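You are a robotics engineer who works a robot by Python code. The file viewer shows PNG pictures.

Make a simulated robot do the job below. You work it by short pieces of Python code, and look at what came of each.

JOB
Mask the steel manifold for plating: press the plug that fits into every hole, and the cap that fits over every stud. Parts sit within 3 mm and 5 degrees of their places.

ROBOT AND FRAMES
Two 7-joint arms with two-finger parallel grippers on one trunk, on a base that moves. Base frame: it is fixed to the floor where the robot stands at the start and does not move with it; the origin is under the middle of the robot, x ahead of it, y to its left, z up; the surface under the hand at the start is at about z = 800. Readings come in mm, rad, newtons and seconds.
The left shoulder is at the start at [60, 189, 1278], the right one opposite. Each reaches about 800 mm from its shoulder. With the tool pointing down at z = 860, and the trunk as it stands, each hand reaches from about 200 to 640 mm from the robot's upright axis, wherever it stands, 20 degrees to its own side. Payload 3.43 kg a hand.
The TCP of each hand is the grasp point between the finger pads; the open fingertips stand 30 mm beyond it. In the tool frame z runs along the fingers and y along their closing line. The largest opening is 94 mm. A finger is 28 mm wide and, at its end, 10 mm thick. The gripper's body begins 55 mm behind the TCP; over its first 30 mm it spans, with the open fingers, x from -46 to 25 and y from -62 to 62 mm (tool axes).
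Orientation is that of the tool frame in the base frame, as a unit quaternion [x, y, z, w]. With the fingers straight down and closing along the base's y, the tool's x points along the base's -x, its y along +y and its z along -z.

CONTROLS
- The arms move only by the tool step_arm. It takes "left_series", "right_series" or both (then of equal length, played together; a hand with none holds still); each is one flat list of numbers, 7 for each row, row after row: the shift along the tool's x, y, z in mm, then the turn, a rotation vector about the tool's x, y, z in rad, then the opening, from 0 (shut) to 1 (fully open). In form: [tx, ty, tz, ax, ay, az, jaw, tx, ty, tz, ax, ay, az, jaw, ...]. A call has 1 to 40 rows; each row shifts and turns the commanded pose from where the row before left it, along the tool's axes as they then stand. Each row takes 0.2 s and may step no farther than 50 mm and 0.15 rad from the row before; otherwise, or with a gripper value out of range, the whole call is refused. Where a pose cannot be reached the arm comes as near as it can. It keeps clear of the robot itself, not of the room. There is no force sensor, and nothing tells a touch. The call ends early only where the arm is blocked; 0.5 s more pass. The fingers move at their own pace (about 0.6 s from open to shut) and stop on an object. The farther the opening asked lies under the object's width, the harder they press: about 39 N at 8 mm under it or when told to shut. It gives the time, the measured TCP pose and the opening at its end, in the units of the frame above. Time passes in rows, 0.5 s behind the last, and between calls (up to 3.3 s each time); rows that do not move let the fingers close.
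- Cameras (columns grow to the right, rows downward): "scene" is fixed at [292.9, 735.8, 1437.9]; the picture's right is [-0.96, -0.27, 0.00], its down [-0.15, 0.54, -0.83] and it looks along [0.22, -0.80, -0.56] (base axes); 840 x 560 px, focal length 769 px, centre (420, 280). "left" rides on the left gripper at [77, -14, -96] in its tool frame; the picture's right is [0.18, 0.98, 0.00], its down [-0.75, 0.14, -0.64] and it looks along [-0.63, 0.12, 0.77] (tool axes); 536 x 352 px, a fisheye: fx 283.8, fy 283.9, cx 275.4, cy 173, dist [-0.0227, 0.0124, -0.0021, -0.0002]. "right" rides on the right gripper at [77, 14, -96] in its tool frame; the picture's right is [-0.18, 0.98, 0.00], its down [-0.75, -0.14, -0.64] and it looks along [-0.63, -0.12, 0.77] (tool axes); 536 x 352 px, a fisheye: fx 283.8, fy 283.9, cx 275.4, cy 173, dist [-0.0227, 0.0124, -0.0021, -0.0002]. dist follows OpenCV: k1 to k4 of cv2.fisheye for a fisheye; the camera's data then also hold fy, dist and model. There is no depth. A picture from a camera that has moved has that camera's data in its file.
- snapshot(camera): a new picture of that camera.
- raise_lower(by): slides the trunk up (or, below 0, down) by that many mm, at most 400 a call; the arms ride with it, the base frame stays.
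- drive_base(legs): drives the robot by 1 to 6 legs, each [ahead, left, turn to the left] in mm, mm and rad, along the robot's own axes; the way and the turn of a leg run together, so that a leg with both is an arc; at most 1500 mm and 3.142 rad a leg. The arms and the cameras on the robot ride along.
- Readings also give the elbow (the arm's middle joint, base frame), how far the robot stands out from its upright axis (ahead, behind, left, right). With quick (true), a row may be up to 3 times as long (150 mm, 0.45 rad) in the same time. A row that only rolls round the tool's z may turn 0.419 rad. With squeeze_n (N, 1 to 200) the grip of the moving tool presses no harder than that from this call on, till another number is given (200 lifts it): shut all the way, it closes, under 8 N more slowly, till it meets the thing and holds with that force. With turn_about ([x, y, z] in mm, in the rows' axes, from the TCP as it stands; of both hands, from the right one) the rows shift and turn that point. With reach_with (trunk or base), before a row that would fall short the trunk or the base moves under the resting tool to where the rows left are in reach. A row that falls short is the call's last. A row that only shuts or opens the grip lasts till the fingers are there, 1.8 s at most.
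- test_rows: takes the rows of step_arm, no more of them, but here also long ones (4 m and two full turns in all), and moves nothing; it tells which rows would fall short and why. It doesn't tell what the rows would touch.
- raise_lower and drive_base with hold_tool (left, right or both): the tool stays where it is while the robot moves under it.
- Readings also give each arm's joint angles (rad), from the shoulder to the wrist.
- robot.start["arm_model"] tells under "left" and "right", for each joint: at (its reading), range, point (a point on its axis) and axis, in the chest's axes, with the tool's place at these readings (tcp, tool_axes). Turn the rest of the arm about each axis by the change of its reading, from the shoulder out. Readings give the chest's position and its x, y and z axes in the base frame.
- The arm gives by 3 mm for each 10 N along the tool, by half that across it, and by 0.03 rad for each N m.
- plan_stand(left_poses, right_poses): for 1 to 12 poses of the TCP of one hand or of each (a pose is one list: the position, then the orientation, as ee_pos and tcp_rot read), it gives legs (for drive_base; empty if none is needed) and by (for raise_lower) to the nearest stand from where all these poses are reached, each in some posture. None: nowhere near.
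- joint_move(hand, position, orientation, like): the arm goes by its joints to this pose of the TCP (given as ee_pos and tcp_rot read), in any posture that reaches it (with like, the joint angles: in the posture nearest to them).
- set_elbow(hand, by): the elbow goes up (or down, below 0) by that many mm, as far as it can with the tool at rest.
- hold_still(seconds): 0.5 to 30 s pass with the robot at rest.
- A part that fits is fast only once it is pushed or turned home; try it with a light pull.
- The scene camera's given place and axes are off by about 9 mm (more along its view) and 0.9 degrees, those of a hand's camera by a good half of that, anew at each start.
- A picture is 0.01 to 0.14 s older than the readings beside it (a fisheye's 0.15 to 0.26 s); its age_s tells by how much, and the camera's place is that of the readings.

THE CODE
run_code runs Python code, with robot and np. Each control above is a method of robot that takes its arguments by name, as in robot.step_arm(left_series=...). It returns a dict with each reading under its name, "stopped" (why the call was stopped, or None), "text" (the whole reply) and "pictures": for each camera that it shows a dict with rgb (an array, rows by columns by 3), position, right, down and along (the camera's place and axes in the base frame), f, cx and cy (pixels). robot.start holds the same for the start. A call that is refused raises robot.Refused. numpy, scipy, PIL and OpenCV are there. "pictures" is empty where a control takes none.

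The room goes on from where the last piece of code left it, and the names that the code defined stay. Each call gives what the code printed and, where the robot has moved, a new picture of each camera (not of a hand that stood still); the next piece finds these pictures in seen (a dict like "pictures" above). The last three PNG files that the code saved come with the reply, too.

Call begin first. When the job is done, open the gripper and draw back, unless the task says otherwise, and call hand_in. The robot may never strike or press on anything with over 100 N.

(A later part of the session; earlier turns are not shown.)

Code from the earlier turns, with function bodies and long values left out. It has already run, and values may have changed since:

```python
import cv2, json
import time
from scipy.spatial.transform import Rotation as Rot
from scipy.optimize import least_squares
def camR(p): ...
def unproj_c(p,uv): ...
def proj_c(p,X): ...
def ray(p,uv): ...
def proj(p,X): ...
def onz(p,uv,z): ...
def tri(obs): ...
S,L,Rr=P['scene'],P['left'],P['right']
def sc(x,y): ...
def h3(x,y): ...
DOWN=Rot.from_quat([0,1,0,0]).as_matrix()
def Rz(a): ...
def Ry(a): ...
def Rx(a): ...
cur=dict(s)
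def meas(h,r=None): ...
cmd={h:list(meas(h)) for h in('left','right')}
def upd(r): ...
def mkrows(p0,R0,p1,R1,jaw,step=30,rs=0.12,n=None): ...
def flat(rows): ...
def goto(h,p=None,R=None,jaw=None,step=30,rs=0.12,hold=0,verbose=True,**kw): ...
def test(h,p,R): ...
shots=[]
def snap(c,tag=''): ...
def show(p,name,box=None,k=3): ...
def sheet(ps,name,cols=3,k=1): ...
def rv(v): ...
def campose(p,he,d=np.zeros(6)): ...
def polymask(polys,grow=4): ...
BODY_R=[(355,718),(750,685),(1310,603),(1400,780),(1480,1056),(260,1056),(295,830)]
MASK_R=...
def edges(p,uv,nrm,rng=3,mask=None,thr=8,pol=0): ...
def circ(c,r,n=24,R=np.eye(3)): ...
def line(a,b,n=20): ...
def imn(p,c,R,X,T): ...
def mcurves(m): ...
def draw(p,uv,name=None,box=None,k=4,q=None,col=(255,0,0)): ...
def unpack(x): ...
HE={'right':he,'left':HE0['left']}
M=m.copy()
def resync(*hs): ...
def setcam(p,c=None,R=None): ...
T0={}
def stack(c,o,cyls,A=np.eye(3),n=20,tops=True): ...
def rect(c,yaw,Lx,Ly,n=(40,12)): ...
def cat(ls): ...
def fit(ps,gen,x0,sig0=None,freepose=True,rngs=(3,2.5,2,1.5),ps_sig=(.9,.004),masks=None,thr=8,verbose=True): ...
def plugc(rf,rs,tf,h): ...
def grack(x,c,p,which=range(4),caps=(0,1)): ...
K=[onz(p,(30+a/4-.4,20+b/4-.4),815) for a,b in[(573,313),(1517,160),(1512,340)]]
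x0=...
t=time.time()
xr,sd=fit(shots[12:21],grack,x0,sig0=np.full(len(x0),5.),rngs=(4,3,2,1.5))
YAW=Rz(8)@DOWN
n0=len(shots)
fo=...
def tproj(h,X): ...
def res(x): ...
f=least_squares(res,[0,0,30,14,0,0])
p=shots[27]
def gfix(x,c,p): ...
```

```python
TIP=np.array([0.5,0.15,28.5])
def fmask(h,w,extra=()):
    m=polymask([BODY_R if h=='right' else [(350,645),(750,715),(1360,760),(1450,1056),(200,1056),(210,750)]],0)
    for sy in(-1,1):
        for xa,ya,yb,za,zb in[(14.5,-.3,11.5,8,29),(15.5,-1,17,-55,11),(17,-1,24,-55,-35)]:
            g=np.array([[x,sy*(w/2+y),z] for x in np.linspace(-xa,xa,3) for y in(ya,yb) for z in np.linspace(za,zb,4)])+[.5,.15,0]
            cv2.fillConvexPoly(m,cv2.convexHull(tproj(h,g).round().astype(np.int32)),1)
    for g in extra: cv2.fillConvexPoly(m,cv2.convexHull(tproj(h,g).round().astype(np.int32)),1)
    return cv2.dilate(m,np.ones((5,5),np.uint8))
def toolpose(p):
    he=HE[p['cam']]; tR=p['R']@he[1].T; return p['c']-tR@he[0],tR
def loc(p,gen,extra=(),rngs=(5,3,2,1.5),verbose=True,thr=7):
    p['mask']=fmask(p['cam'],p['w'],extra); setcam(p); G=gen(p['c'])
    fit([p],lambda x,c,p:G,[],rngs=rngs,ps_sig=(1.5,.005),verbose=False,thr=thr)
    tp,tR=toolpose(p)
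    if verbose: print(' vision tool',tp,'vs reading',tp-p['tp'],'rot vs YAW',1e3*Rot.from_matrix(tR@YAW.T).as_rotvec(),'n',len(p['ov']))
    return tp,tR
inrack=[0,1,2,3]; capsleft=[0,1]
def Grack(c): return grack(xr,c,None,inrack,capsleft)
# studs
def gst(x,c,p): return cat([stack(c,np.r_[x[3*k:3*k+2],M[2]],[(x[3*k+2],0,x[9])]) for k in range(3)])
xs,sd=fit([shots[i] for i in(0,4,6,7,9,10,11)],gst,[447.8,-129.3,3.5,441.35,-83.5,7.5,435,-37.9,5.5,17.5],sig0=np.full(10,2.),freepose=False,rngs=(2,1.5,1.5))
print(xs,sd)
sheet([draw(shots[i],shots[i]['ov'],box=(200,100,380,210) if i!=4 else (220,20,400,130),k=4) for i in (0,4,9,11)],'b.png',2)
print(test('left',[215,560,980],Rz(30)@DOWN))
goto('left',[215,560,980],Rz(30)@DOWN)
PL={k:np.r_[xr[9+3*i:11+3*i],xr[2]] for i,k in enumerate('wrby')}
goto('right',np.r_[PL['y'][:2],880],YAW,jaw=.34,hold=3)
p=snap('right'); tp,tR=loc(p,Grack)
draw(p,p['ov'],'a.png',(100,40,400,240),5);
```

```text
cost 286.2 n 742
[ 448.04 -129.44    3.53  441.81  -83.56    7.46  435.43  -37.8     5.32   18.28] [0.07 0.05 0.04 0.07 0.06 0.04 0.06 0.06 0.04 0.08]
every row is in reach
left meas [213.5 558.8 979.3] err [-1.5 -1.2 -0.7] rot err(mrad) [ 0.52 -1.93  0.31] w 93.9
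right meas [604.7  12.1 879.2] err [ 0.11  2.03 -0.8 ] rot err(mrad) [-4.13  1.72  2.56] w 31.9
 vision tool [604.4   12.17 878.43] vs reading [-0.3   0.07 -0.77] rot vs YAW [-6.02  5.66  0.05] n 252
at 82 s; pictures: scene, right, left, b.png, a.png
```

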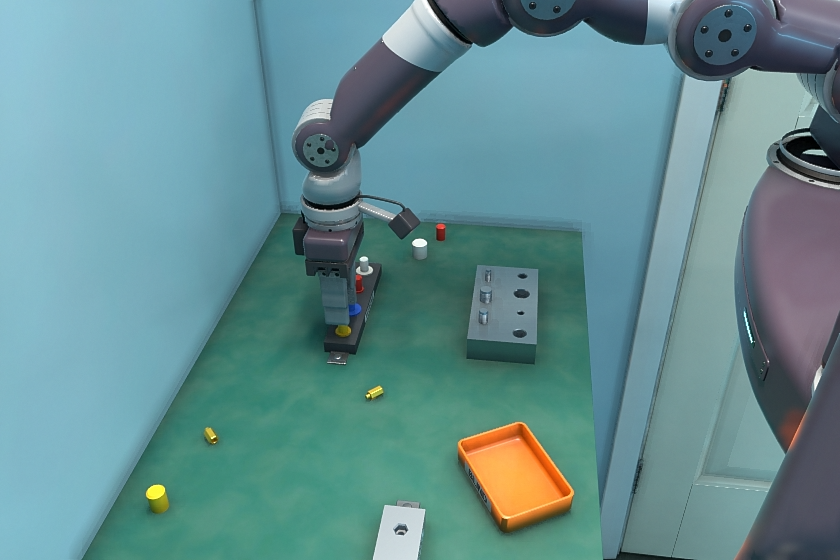

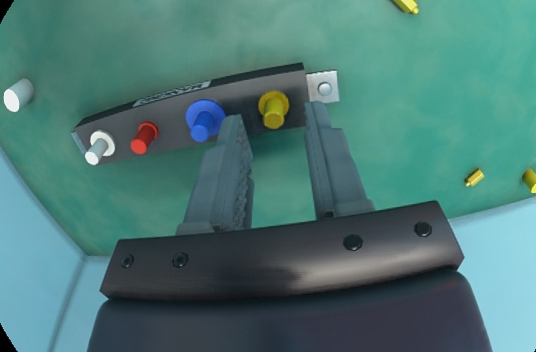

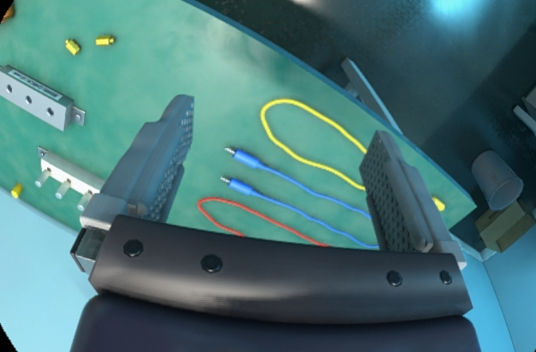

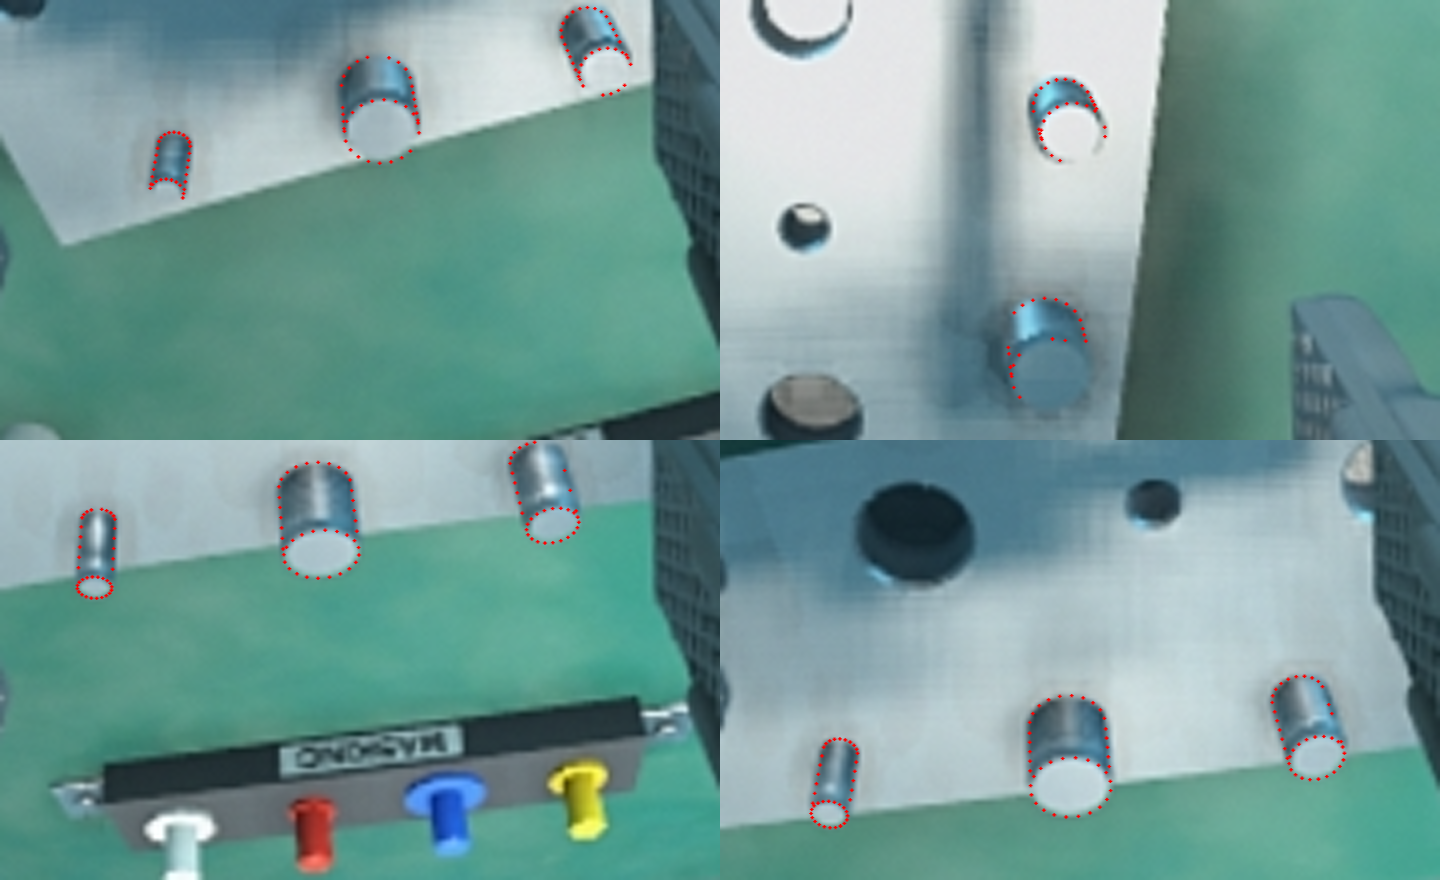

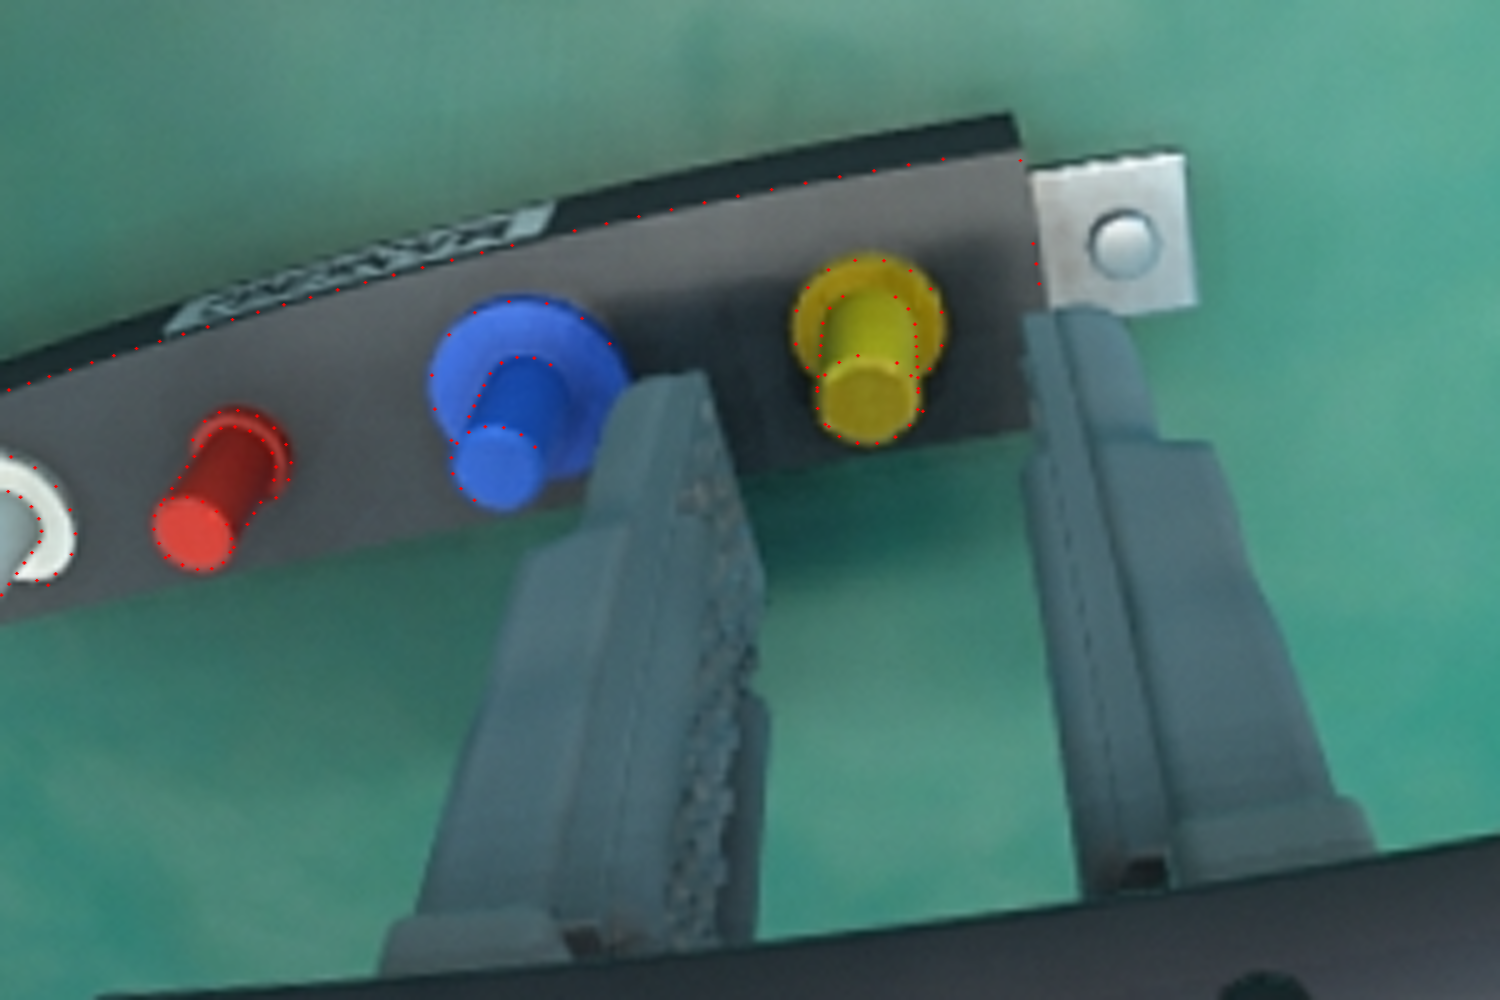

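```python
def servo(h,target,pt,gen,Rt=None,tol=.35,ztol=.6,n=5,extra=(),rot=True,gain=.9):
    Rt=YAW if Rt is None else Rt
    for i in range(n+1):
        p=snap(h); tp,tR=loc(p,gen,extra,verbose=False)
        e=np.array(target)-(tp+tR@pt); er=Rot.from_matrix(Rt@tR.T).as_rotvec()
        print(' servo',i,'err',e,'rot',er*1e3,'vis-read',tp-p['tp'],'read-cmd',p['tp']-cmd[h][0],'n',len(p['ov']))
        if (np.hypot(*e[:2])<tol and abs(e[2])<ztol and (not rot or np.linalg.norm(er[:2])<.008)) or i==n: break
        assert np.linalg.norm(e)<8
        Q=rv(er*.7) if (rot and np.linalg.norm(er[:2])>.004) else np.eye(3)
        p0,R0=cmd[h]
        goto(h,p0+gain*e+R0@pt-Q@R0@pt,Q@R0,hold=2,verbose=False)
    return p,tp,tR
tg=np.r_[PL['y'][:2],822.0]
goto('right',cmd['right'][0]+(tg+[0,0,10]-(tp+tR@TIP)),step=10,hold=2)
p,tp,tR=servo('right',tg+[0,0,10],TIP,Grack)
goto('right',cmd['right'][0]+[0,0,-10],step=5,hold=2)
p,tp,tR=servo('right',tg,TIP,Grack)
draw(p,p['ov'],'a.png',(100,40,400,240),5);
show(snap('scene'),'b.png',(290,250,410,370),8)
```

```text
right meas [604.7   7.4 861.4] err [-0.76 -0.66 -0.66] rot err(mrad) [-3.99 -0.28  2.56] w 31.9
 servo 0 err [-0.67  0.94 -0.13] rot [ 6.41 -2.45  0.16] vis-read [ 1.14  1.83 -0.77] read-cmd [-0.76 -0.66 -0.66] n 224
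 servo 1 err [ 0.22  0.11 -0.18] rot [ 6.4  -2.48  0.09] vis-read [-0.25  2.96 -0.62] read-cmd [ 0.39 -1.67 -0.64] n 217
right meas [604.9   7.6 850.2] err [ 0.09 -1.17 -1.74] rot err(mrad) [ 1.78 -1.87  2.44] w 31.9
 servo 0 err [1.53 1.17 0.24] rot [ 4.    1.61 -0.8 ] vis-read [-1.37  1.34  0.06] read-cmd [ 0.09 -1.17 -1.74] n 200
 servo 1 err [-0.61 -0.72  0.43] rot [-4.22  1.27  0.31] vis-read [-2.12  1.59 -0.73] read-cmd [ 1.58 -0.74 -1.36] n 205
 servo 2 err [-0.26  0.94 -0.7 ] rot [-3.71  2.32  0.15] vis-read [-1.2   0.74  0.6 ] read-cmd [ 0.81 -0.98 -1.95] n 201
 servo 3 err [-0.19  0.27  0.74] rot [ 0.43 -8.54  0.  ] vis-read [-0.26  1.13 -0.54] read-cmd [ 0.29 -1.5  -1.62] n 201
 servo 4 err [ 0.74 -0.24 -0.61] rot [-1.21 -0.57 -0.08] vis-read [-0.82  0.79  0.01] read-cmd [ 0.04 -0.94 -1.48] n 195
 servo 5 err [-0.52 -0.49  0.6 ] rot [-2.25 -1.05 -0.46] vis-read [ 0.06  1.72 -1.4 ] read-cmd [-0.22 -1.42 -0.73] n 202
at 89 s; pictures: scene, right, a.png, b.png
```

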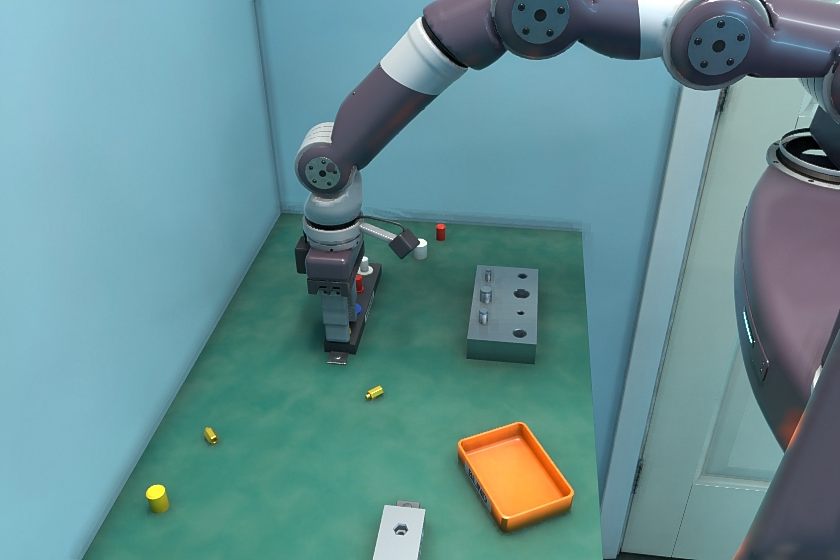

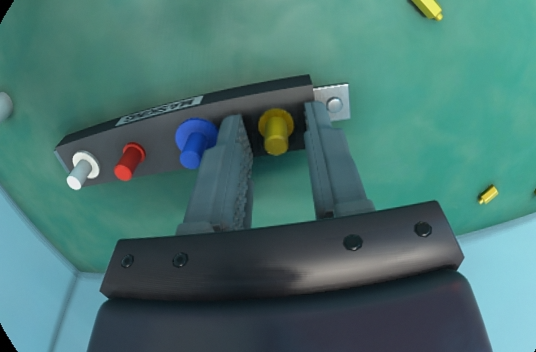

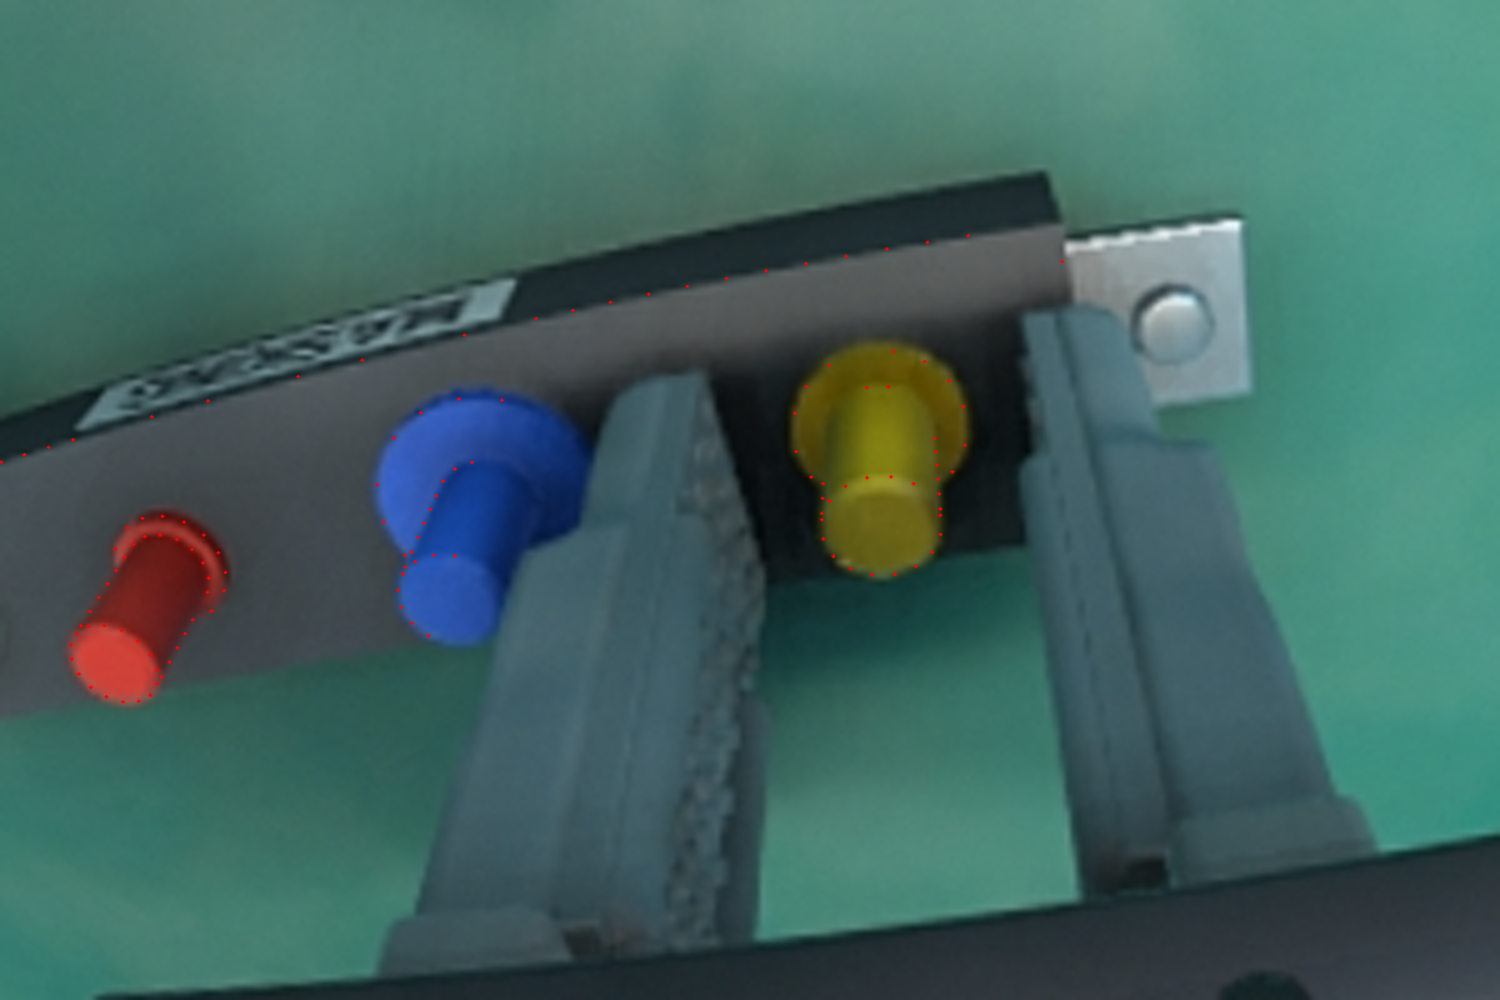

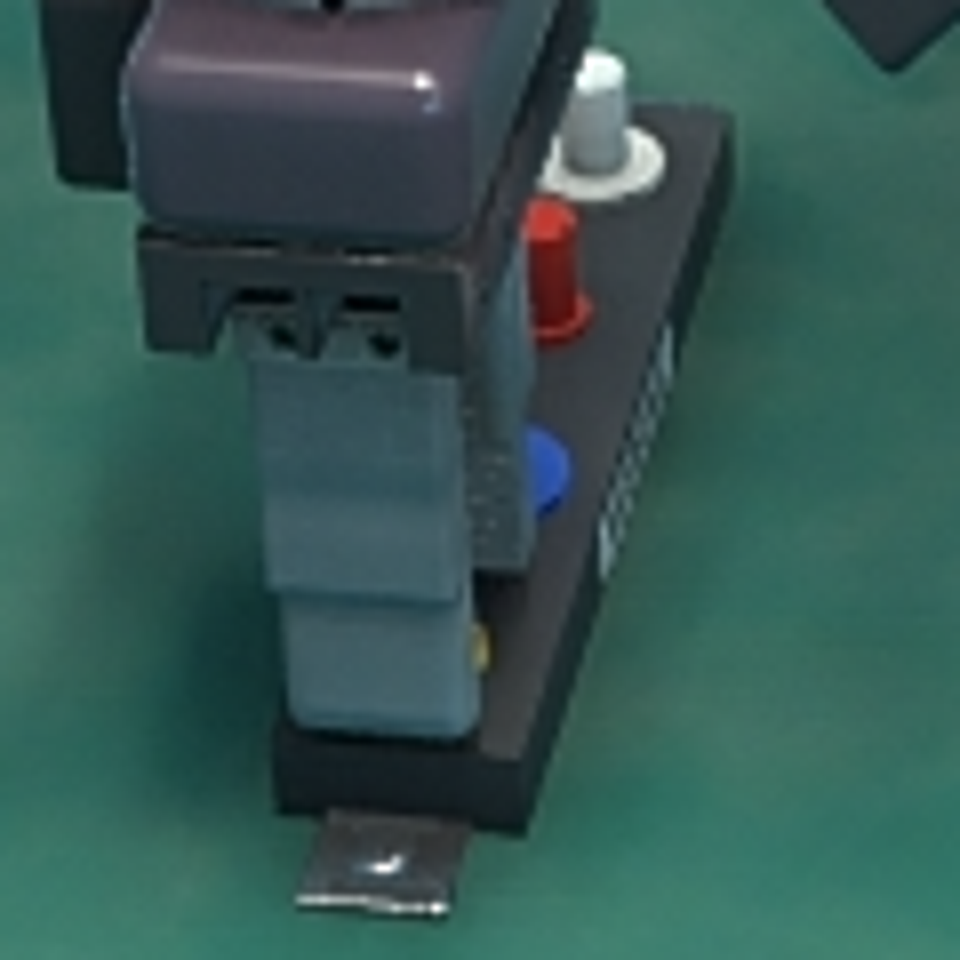

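```python
pre=p
goto('right',jaw=0,hold=4)
pg=snap('right'); inrack=[0,1,2]; tp,tR=loc(pg,Grack)
print('plug origin in tool', tR.T@(PL['y']-tp))
goto('right',cmd['right'][0]+[0,0,6],step=2,hold=1)
goto('right',cmd['right'][0]+[0,0,34],step=6,hold=2)
ph=snap('right')
sheet([draw(q,None,box=(230,80,330,180),k=8) for q in(pg,ph)],'a.png',2)
show(snap('scene'),'b.png',(290,250,410,370),8)
```

```text
right meas [606.5   9.8 851.2] err [ 0.68 -0.32 -0.83] rot err(mrad) [1.95 4.33 2.7 ] w 10.4
 vision tool [605.75  10.35 849.96] vs reading [-0.75  0.55 -1.24] rot vs YAW [0.09 0.88 1.18] n 188
plug origin in tool [ 1.17 -0.13 32.43]
right meas [606.   10.7 857.3] err [ 0.18  0.58 -0.73] rot err(mrad) [1.95 4.33 2.7 ] w 10.4
right meas [604.1   9.5 890.9] err [-1.72 -0.62 -1.13] rot err(mrad) [1.95 4.33 2.7 ] w 10.4
at 93 s; pictures: scene, right, a.png, b.png
```

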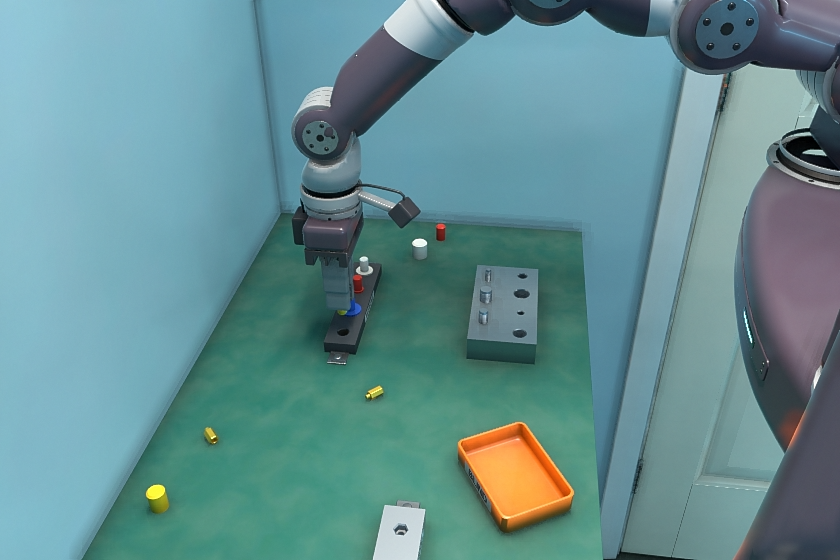

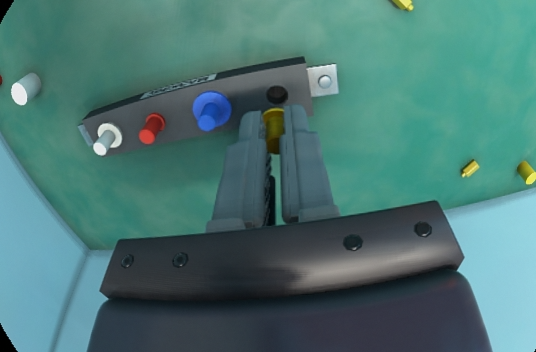

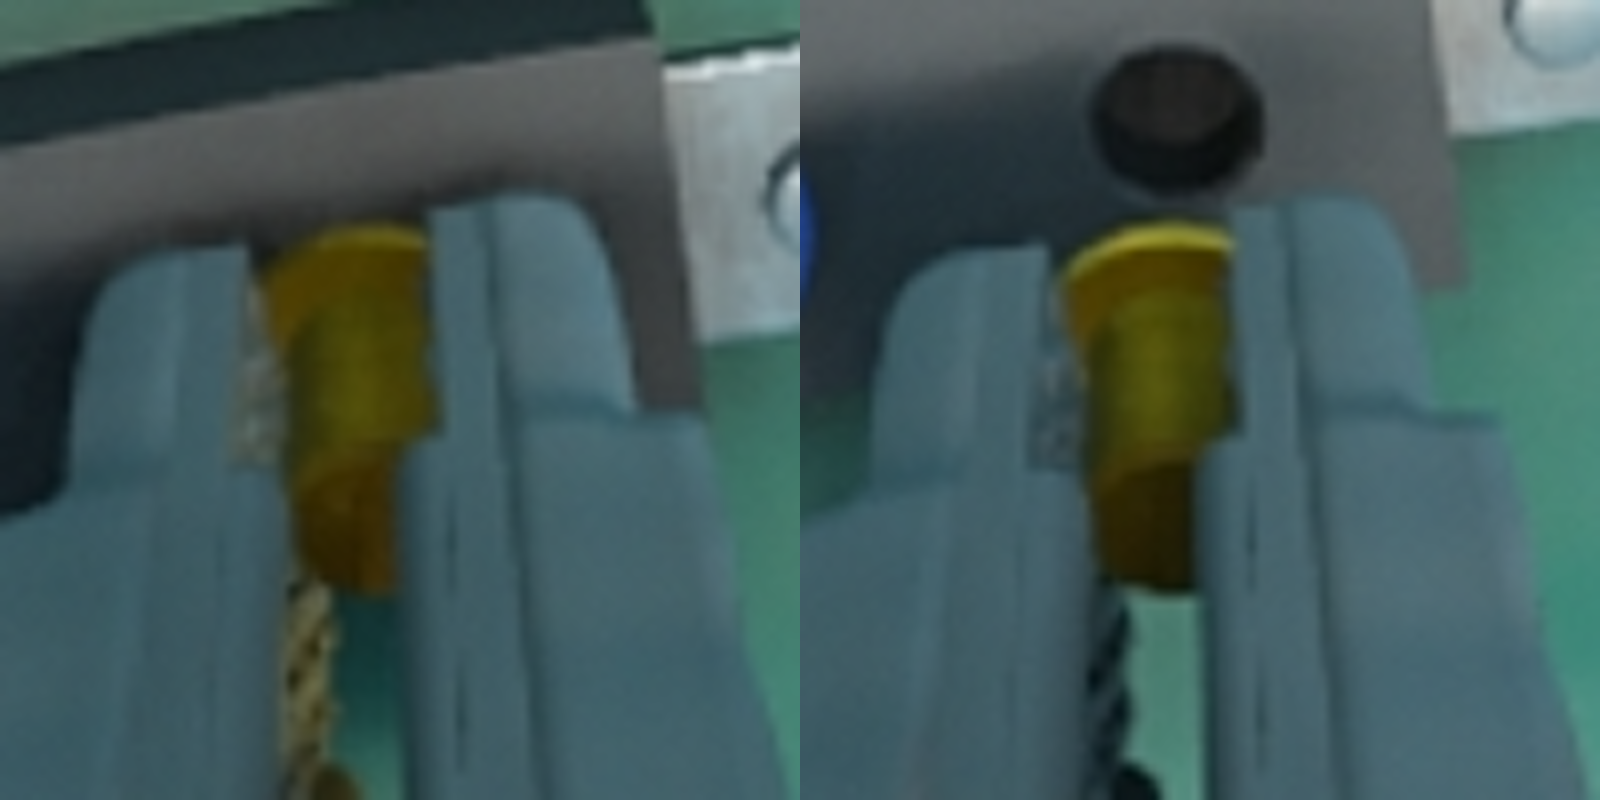

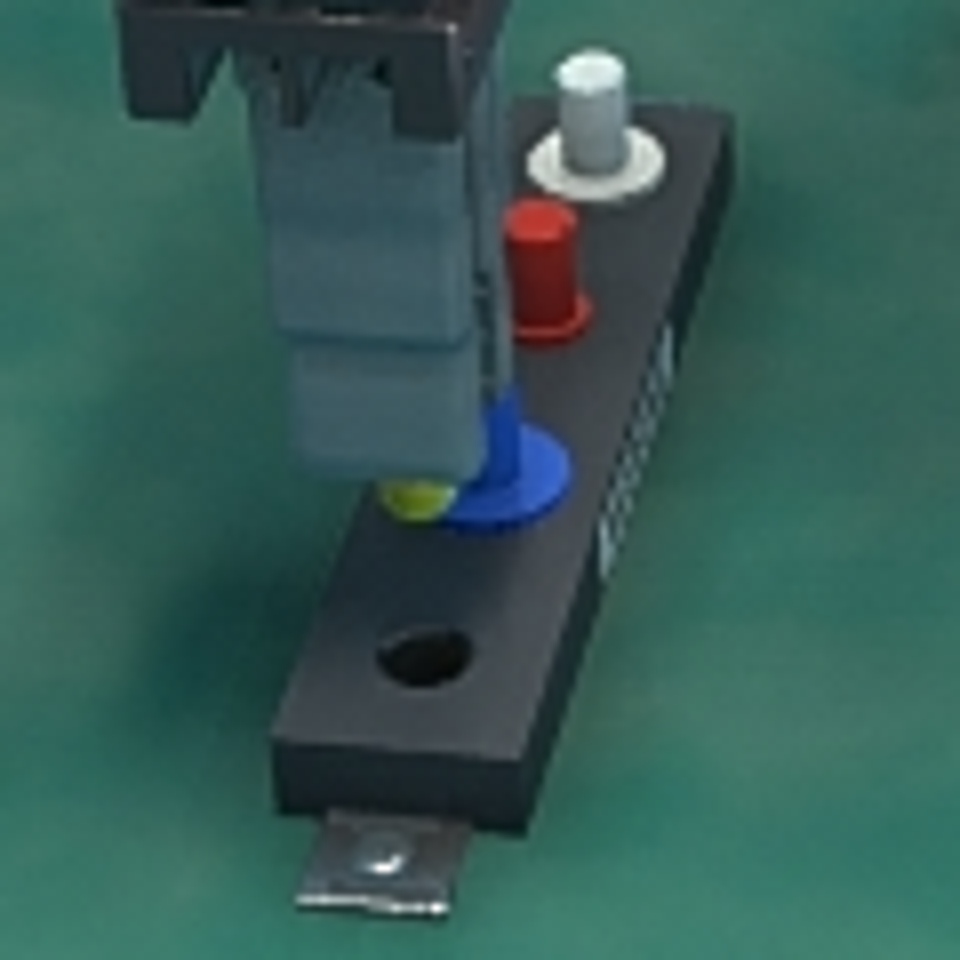

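```python
def stack2(c,o,cyls,A=np.eye(3),n=20):
    X,T,v=stack(c,o,cyls,A,n)
    cl=A.T@(c-o); a0=np.arctan2(cl[1],cl[0]); r,z0,z1=cyls[0]; a=a0+np.linspace(-.8,.8,8)
    return cat([(X,T,v),(o+np.c_[r*np.cos(a),r*np.sin(a),z1+0*a]@A.T,np.c_[-np.sin(a),np.cos(a),0*a]@A.T,np.ones(8,bool))])
def grack2(x,c,p,which=range(4),caps=(0,1)):
    ls=[rect(x[:3],x[3],x[4],x[5])]
    for k in which: ls.append(stack(c,np.r_[x[9+3*k:11+3*k],x[2]],plugc(x[11+3*k],x[6],x[7],x[8]),n=24))
    for k in caps: ls.append(stack(c,np.r_[x[21+3*k:23+3*k],x[27]],[(x[23+3*k],0,x[28])],n=16))
    return cat(ls)
sel=[q for q in shots[32:] if q['cam']=='right' and 'mask' in q and q['w']>25]; print([q['id'] for q in sel])
sel=[sel[0],sel[2],sel[-1],shots[14],shots[15],shots[16]]
idx=[2,4,6,7,8,11,14,17,20]
def gg(x,c,p):
    y=xr.copy(); y[idx]=x; return grack2(y,c,p,caps=())
x0=xr[idx].copy(); x0[3]=2.5
t=time.time(); xx,sd=fit(sel,gg,x0,sig0=np.array([.3]+[2.]*8),rngs=(3,2,1.5)); print(time.time()-t,xr[idx],xx,sd)
draw(sel[2],sel[2]['ov'],'a.png',(100,80,340,200),6)
# scene camera
def gman(c,studs=(0,1,2),holes=(0,1,2,3)):
    X,T=mcurves(M); v=np.ones(len(X),bool)
    for k in range(4):
        if k not in holes: v[128+20*k:148+20*k]=False
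    return X,T,v
SC=dict(S); SC['cam']='scene'; SC['tp']=np.array([500,-90,820.]); SC['tR']=np.eye(3)
HE['scene']=(S['position']-SC['tp'],camR(S))
pts=np.array([[M[6],M[7],M[2]],[M[9],M[10],M[2]],[M[15],M[16],M[2]],np.r_[xr[24:26],822.8],np.r_[xr[21:23],822.8],np.r_[PL['w'][:2],837.2],np.r_[PL['y'][:2],837.2]])
uvs=np.array([sc(1112,379),sc(1108,468),sc(1098,666),sc(704,131),sc(598,214),sc(320,295),sc(211,596)])
f=least_squares(lambda d:np.r_[(proj_c(S,(pts-S['position']-d[:3])@(camR(S)@rv(d[3:])))-uvs).ravel()/.4,d[:3]/9,d[3:]/.016],np.zeros(6)); print(f.x,f.fun)
HE['scene']=(S['position']+f.x[:3]-SC['tp'],camR(S)@rv(f.x[3:]))
setcam(SC); G=cat([gman(SC['c']),grack(xr,SC['c'],None)])
fit([SC],lambda x,c,p:G,[],ps_sig=(3,.006),rngs=(2,1.5,1.5)); print(SC['d'],SC['c'])
draw(SC,SC['ov'],'b.png',(310,210,560,370),6)
HO={k:np.r_[M[6+3*i:8+3*i],M[2]] for i,k in enumerate('ybrw')}
goto('right',[600,5,910],YAW)
goto('right',np.r_[HO['y'][:2],910],YAW)
goto('right',np.r_[HO['y'][:2],885],YAW,step=10,hold=2); print(cur['right_joint angles'])
```

```text
[32, 33, 34, 35, 36, 37, 38, 39, 40]
cost 276.4 n 1682
34.30512285232544 [817.53  34.59   5.96   1.46  19.71  11.64   7.8   13.49   9.51] [817.81  34.39   5.96   0.98  19.39  11.65   7.72  13.57   9.78] [0.24 0.08 0.02 0.11 0.09 0.05 0.05 0.05 0.05 0.2  0.1  0.34 0.   0.   0.   0.17 0.07 0.33 0.   0.   0.   0.14 0.06 0.31 0.   0.   0.   0.26 0.2
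 0.28 0.   0.   0.   0.29 0.23 0.3  0.   0.   0.   0.31 0.22 0.31 0.   0.   0.  ]
[  6.78 -17.1  -11.97  -0.01  -0.     0.  ] [-0.32 -0.15 -0.45  0.01  0.03  0.09  0.06  0.21  0.37 -0.16 -0.06  0.2   0.36 -0.19  0.75 -1.9  -1.33 -0.51 -0.2   0.28]
cost 95.6 n 533
[ 0.37 -1.23 -0.88 -0.    0.   -0.  ] [ 301.76  719.77 1422.53]
right meas [599.1   3.5 908.9] err [-0.9 -1.5 -1.1] rot err(mrad) [3.99 0.28 2.56] w 10.4
right meas [ 402.3 -152.8  910.2] err [-1.99 -0.31  0.2 ] rot err(mrad) [3.99 0.28 2.56] w 10.4
right meas [ 401.4 -154.6  883.9] err [-2.89 -2.11 -1.1 ] rot err(mrad) [3.99 0.28 2.56] w 10.4
[0.178, 0.766, 0.155, 2.108, 0.04, 0.112, -0.36]
at 97 s; pictures: scene, right, a.png, b.png
```

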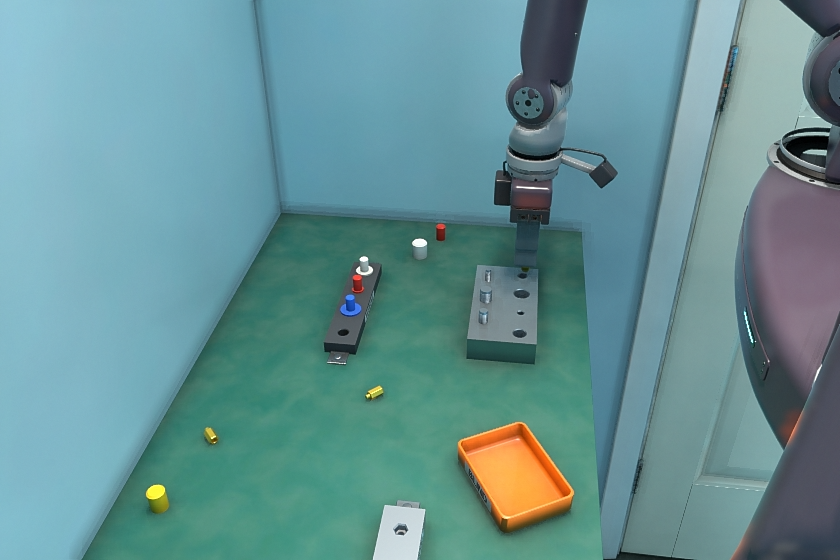

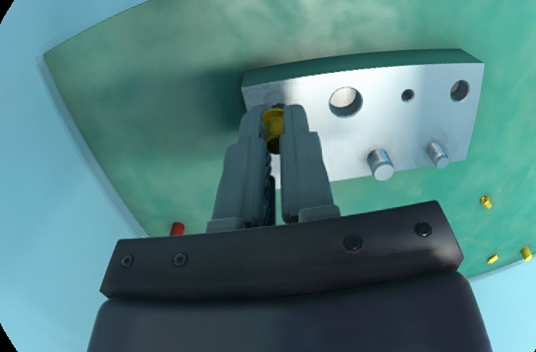

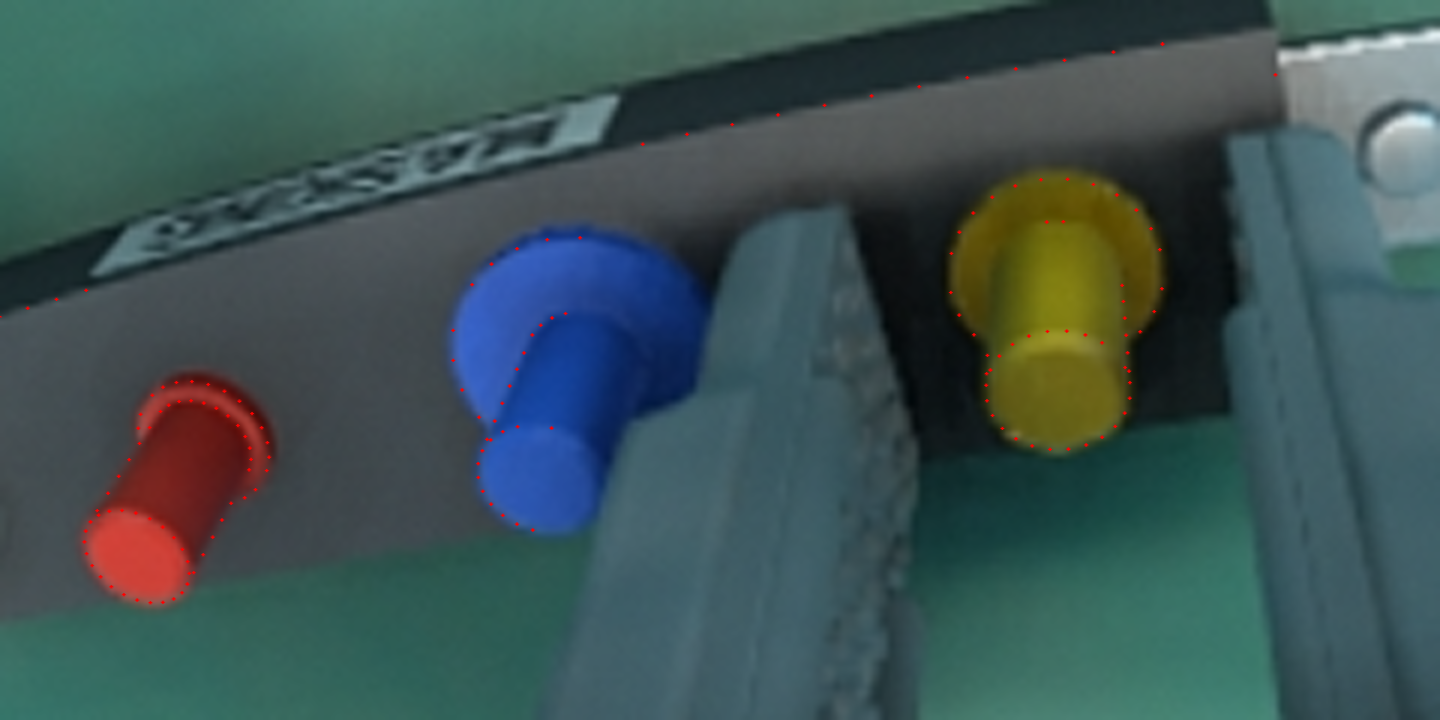

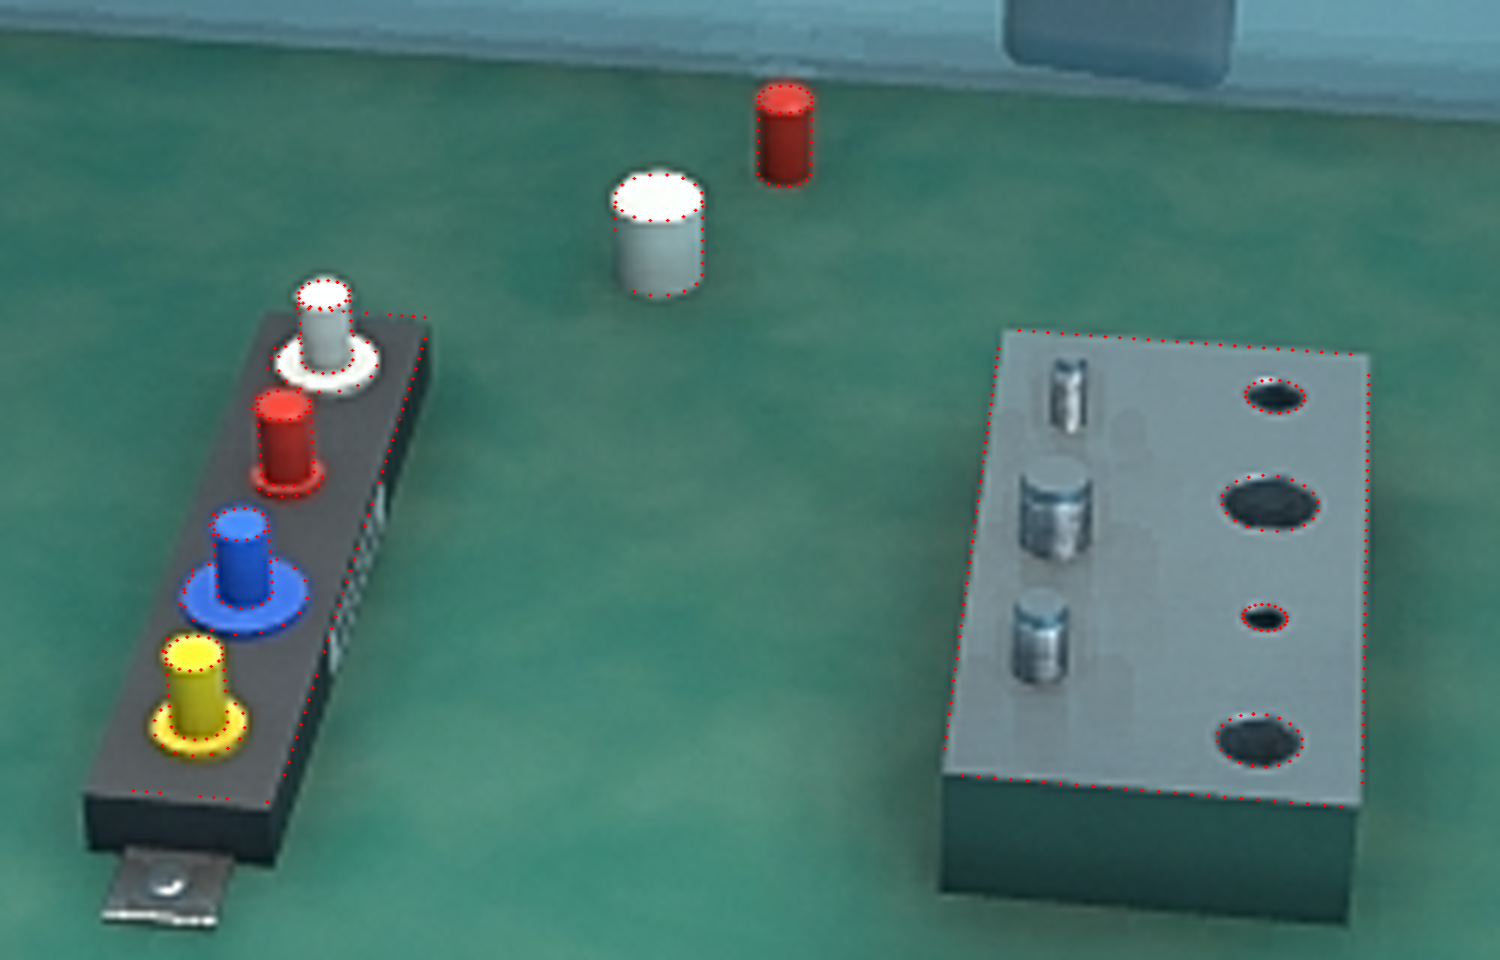

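```python
goto('right',np.r_[HO['y'][:2],915],YAW)
r=upd(robot.raise_lower(by=-60,hold_tool='both')); print(r['text']); resync()
for p_ in ([624,-127,890],[611,-36,890],[611,-36,850],[548,-266,840],[386,-27,860]): print(p_,test('right',p_,YAW))
goto('right',np.r_[HO['y'][:2],885],YAW,step=10,hold=2); print(cur['right_joint angles'])
p=snap('right'); tp,tR=loc(p,lambda c:gman(c,holes=(1,2,3)))
draw(p,p['ov'],'a.png',(220,30,500,200),6)
q=snap('scene'); show(q,'b.png',(490,240,560,300),14)
```

```text
right meas [ 403.5 -154.1  915. ] err [-0.79 -1.61  0.  ] rot err(mrad) [3.99 0.28 2.56] w 10.4
time_s: 99.5
left_ee_pos: [215.7, 559.4, 979.1]
left_tcp_rot: [-0.258, 0.966, 0.002, 0.001]
left_gripper_width: 93.9
left_joint angles: [1.14, 0.279, 0.124, 2.194, 0.0, 0.541, -0.616]
left_elbow: [139.6, 404.2, 1396.5]
right_ee_pos: [403.0, -153.7, 916.1]
right_tcp_rot: [-0.071, 0.997, 0.002, 0.0]
right_gripper_width: 10.4
right_joint angles: [0.175, 0.506, 0.105, 2.18, 0.012, 0.351, -0.328]
right_elbow: [275.2, -134.3, 1364.0]
trunk travel left (down, up): [-685.0, 305.0]
robot x, y, heading: [24.3, 86.5, 0.0]
stands out: [426.0, 247.0, 531.0, 295.0]
chest position: [25.9, 89.5, 1114.3]
chest axes: [[1.0, -0.0001, -0.0009], [0.0001, 1.0, -0.0006], [0.0009, 0.0006, 1.0]]
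[624, -127, 890] every row is in reach
[611, -36, 890] every row is in reach
[611, -36, 850] every row is in reach
[548, -266, 840] every row is in reach
[386, -27, 860] every row is in reach
right meas [ 403.7 -152.6  883.4] err [-0.59 -0.11 -1.6 ] rot err(mrad) [-5.85 -2.41  2.56] w 10.4
[0.164, 0.583, 0.148, 2.15, -0.017, 0.258, -0.288]
 vision tool [ 402.87 -153.13  883.36] vs reading [-0.83 -0.53 -0.04] rot vs YAW [-7.9  -3.37  2.15] n 130
at 101 s; pictures: scene, a.png, b.png
```

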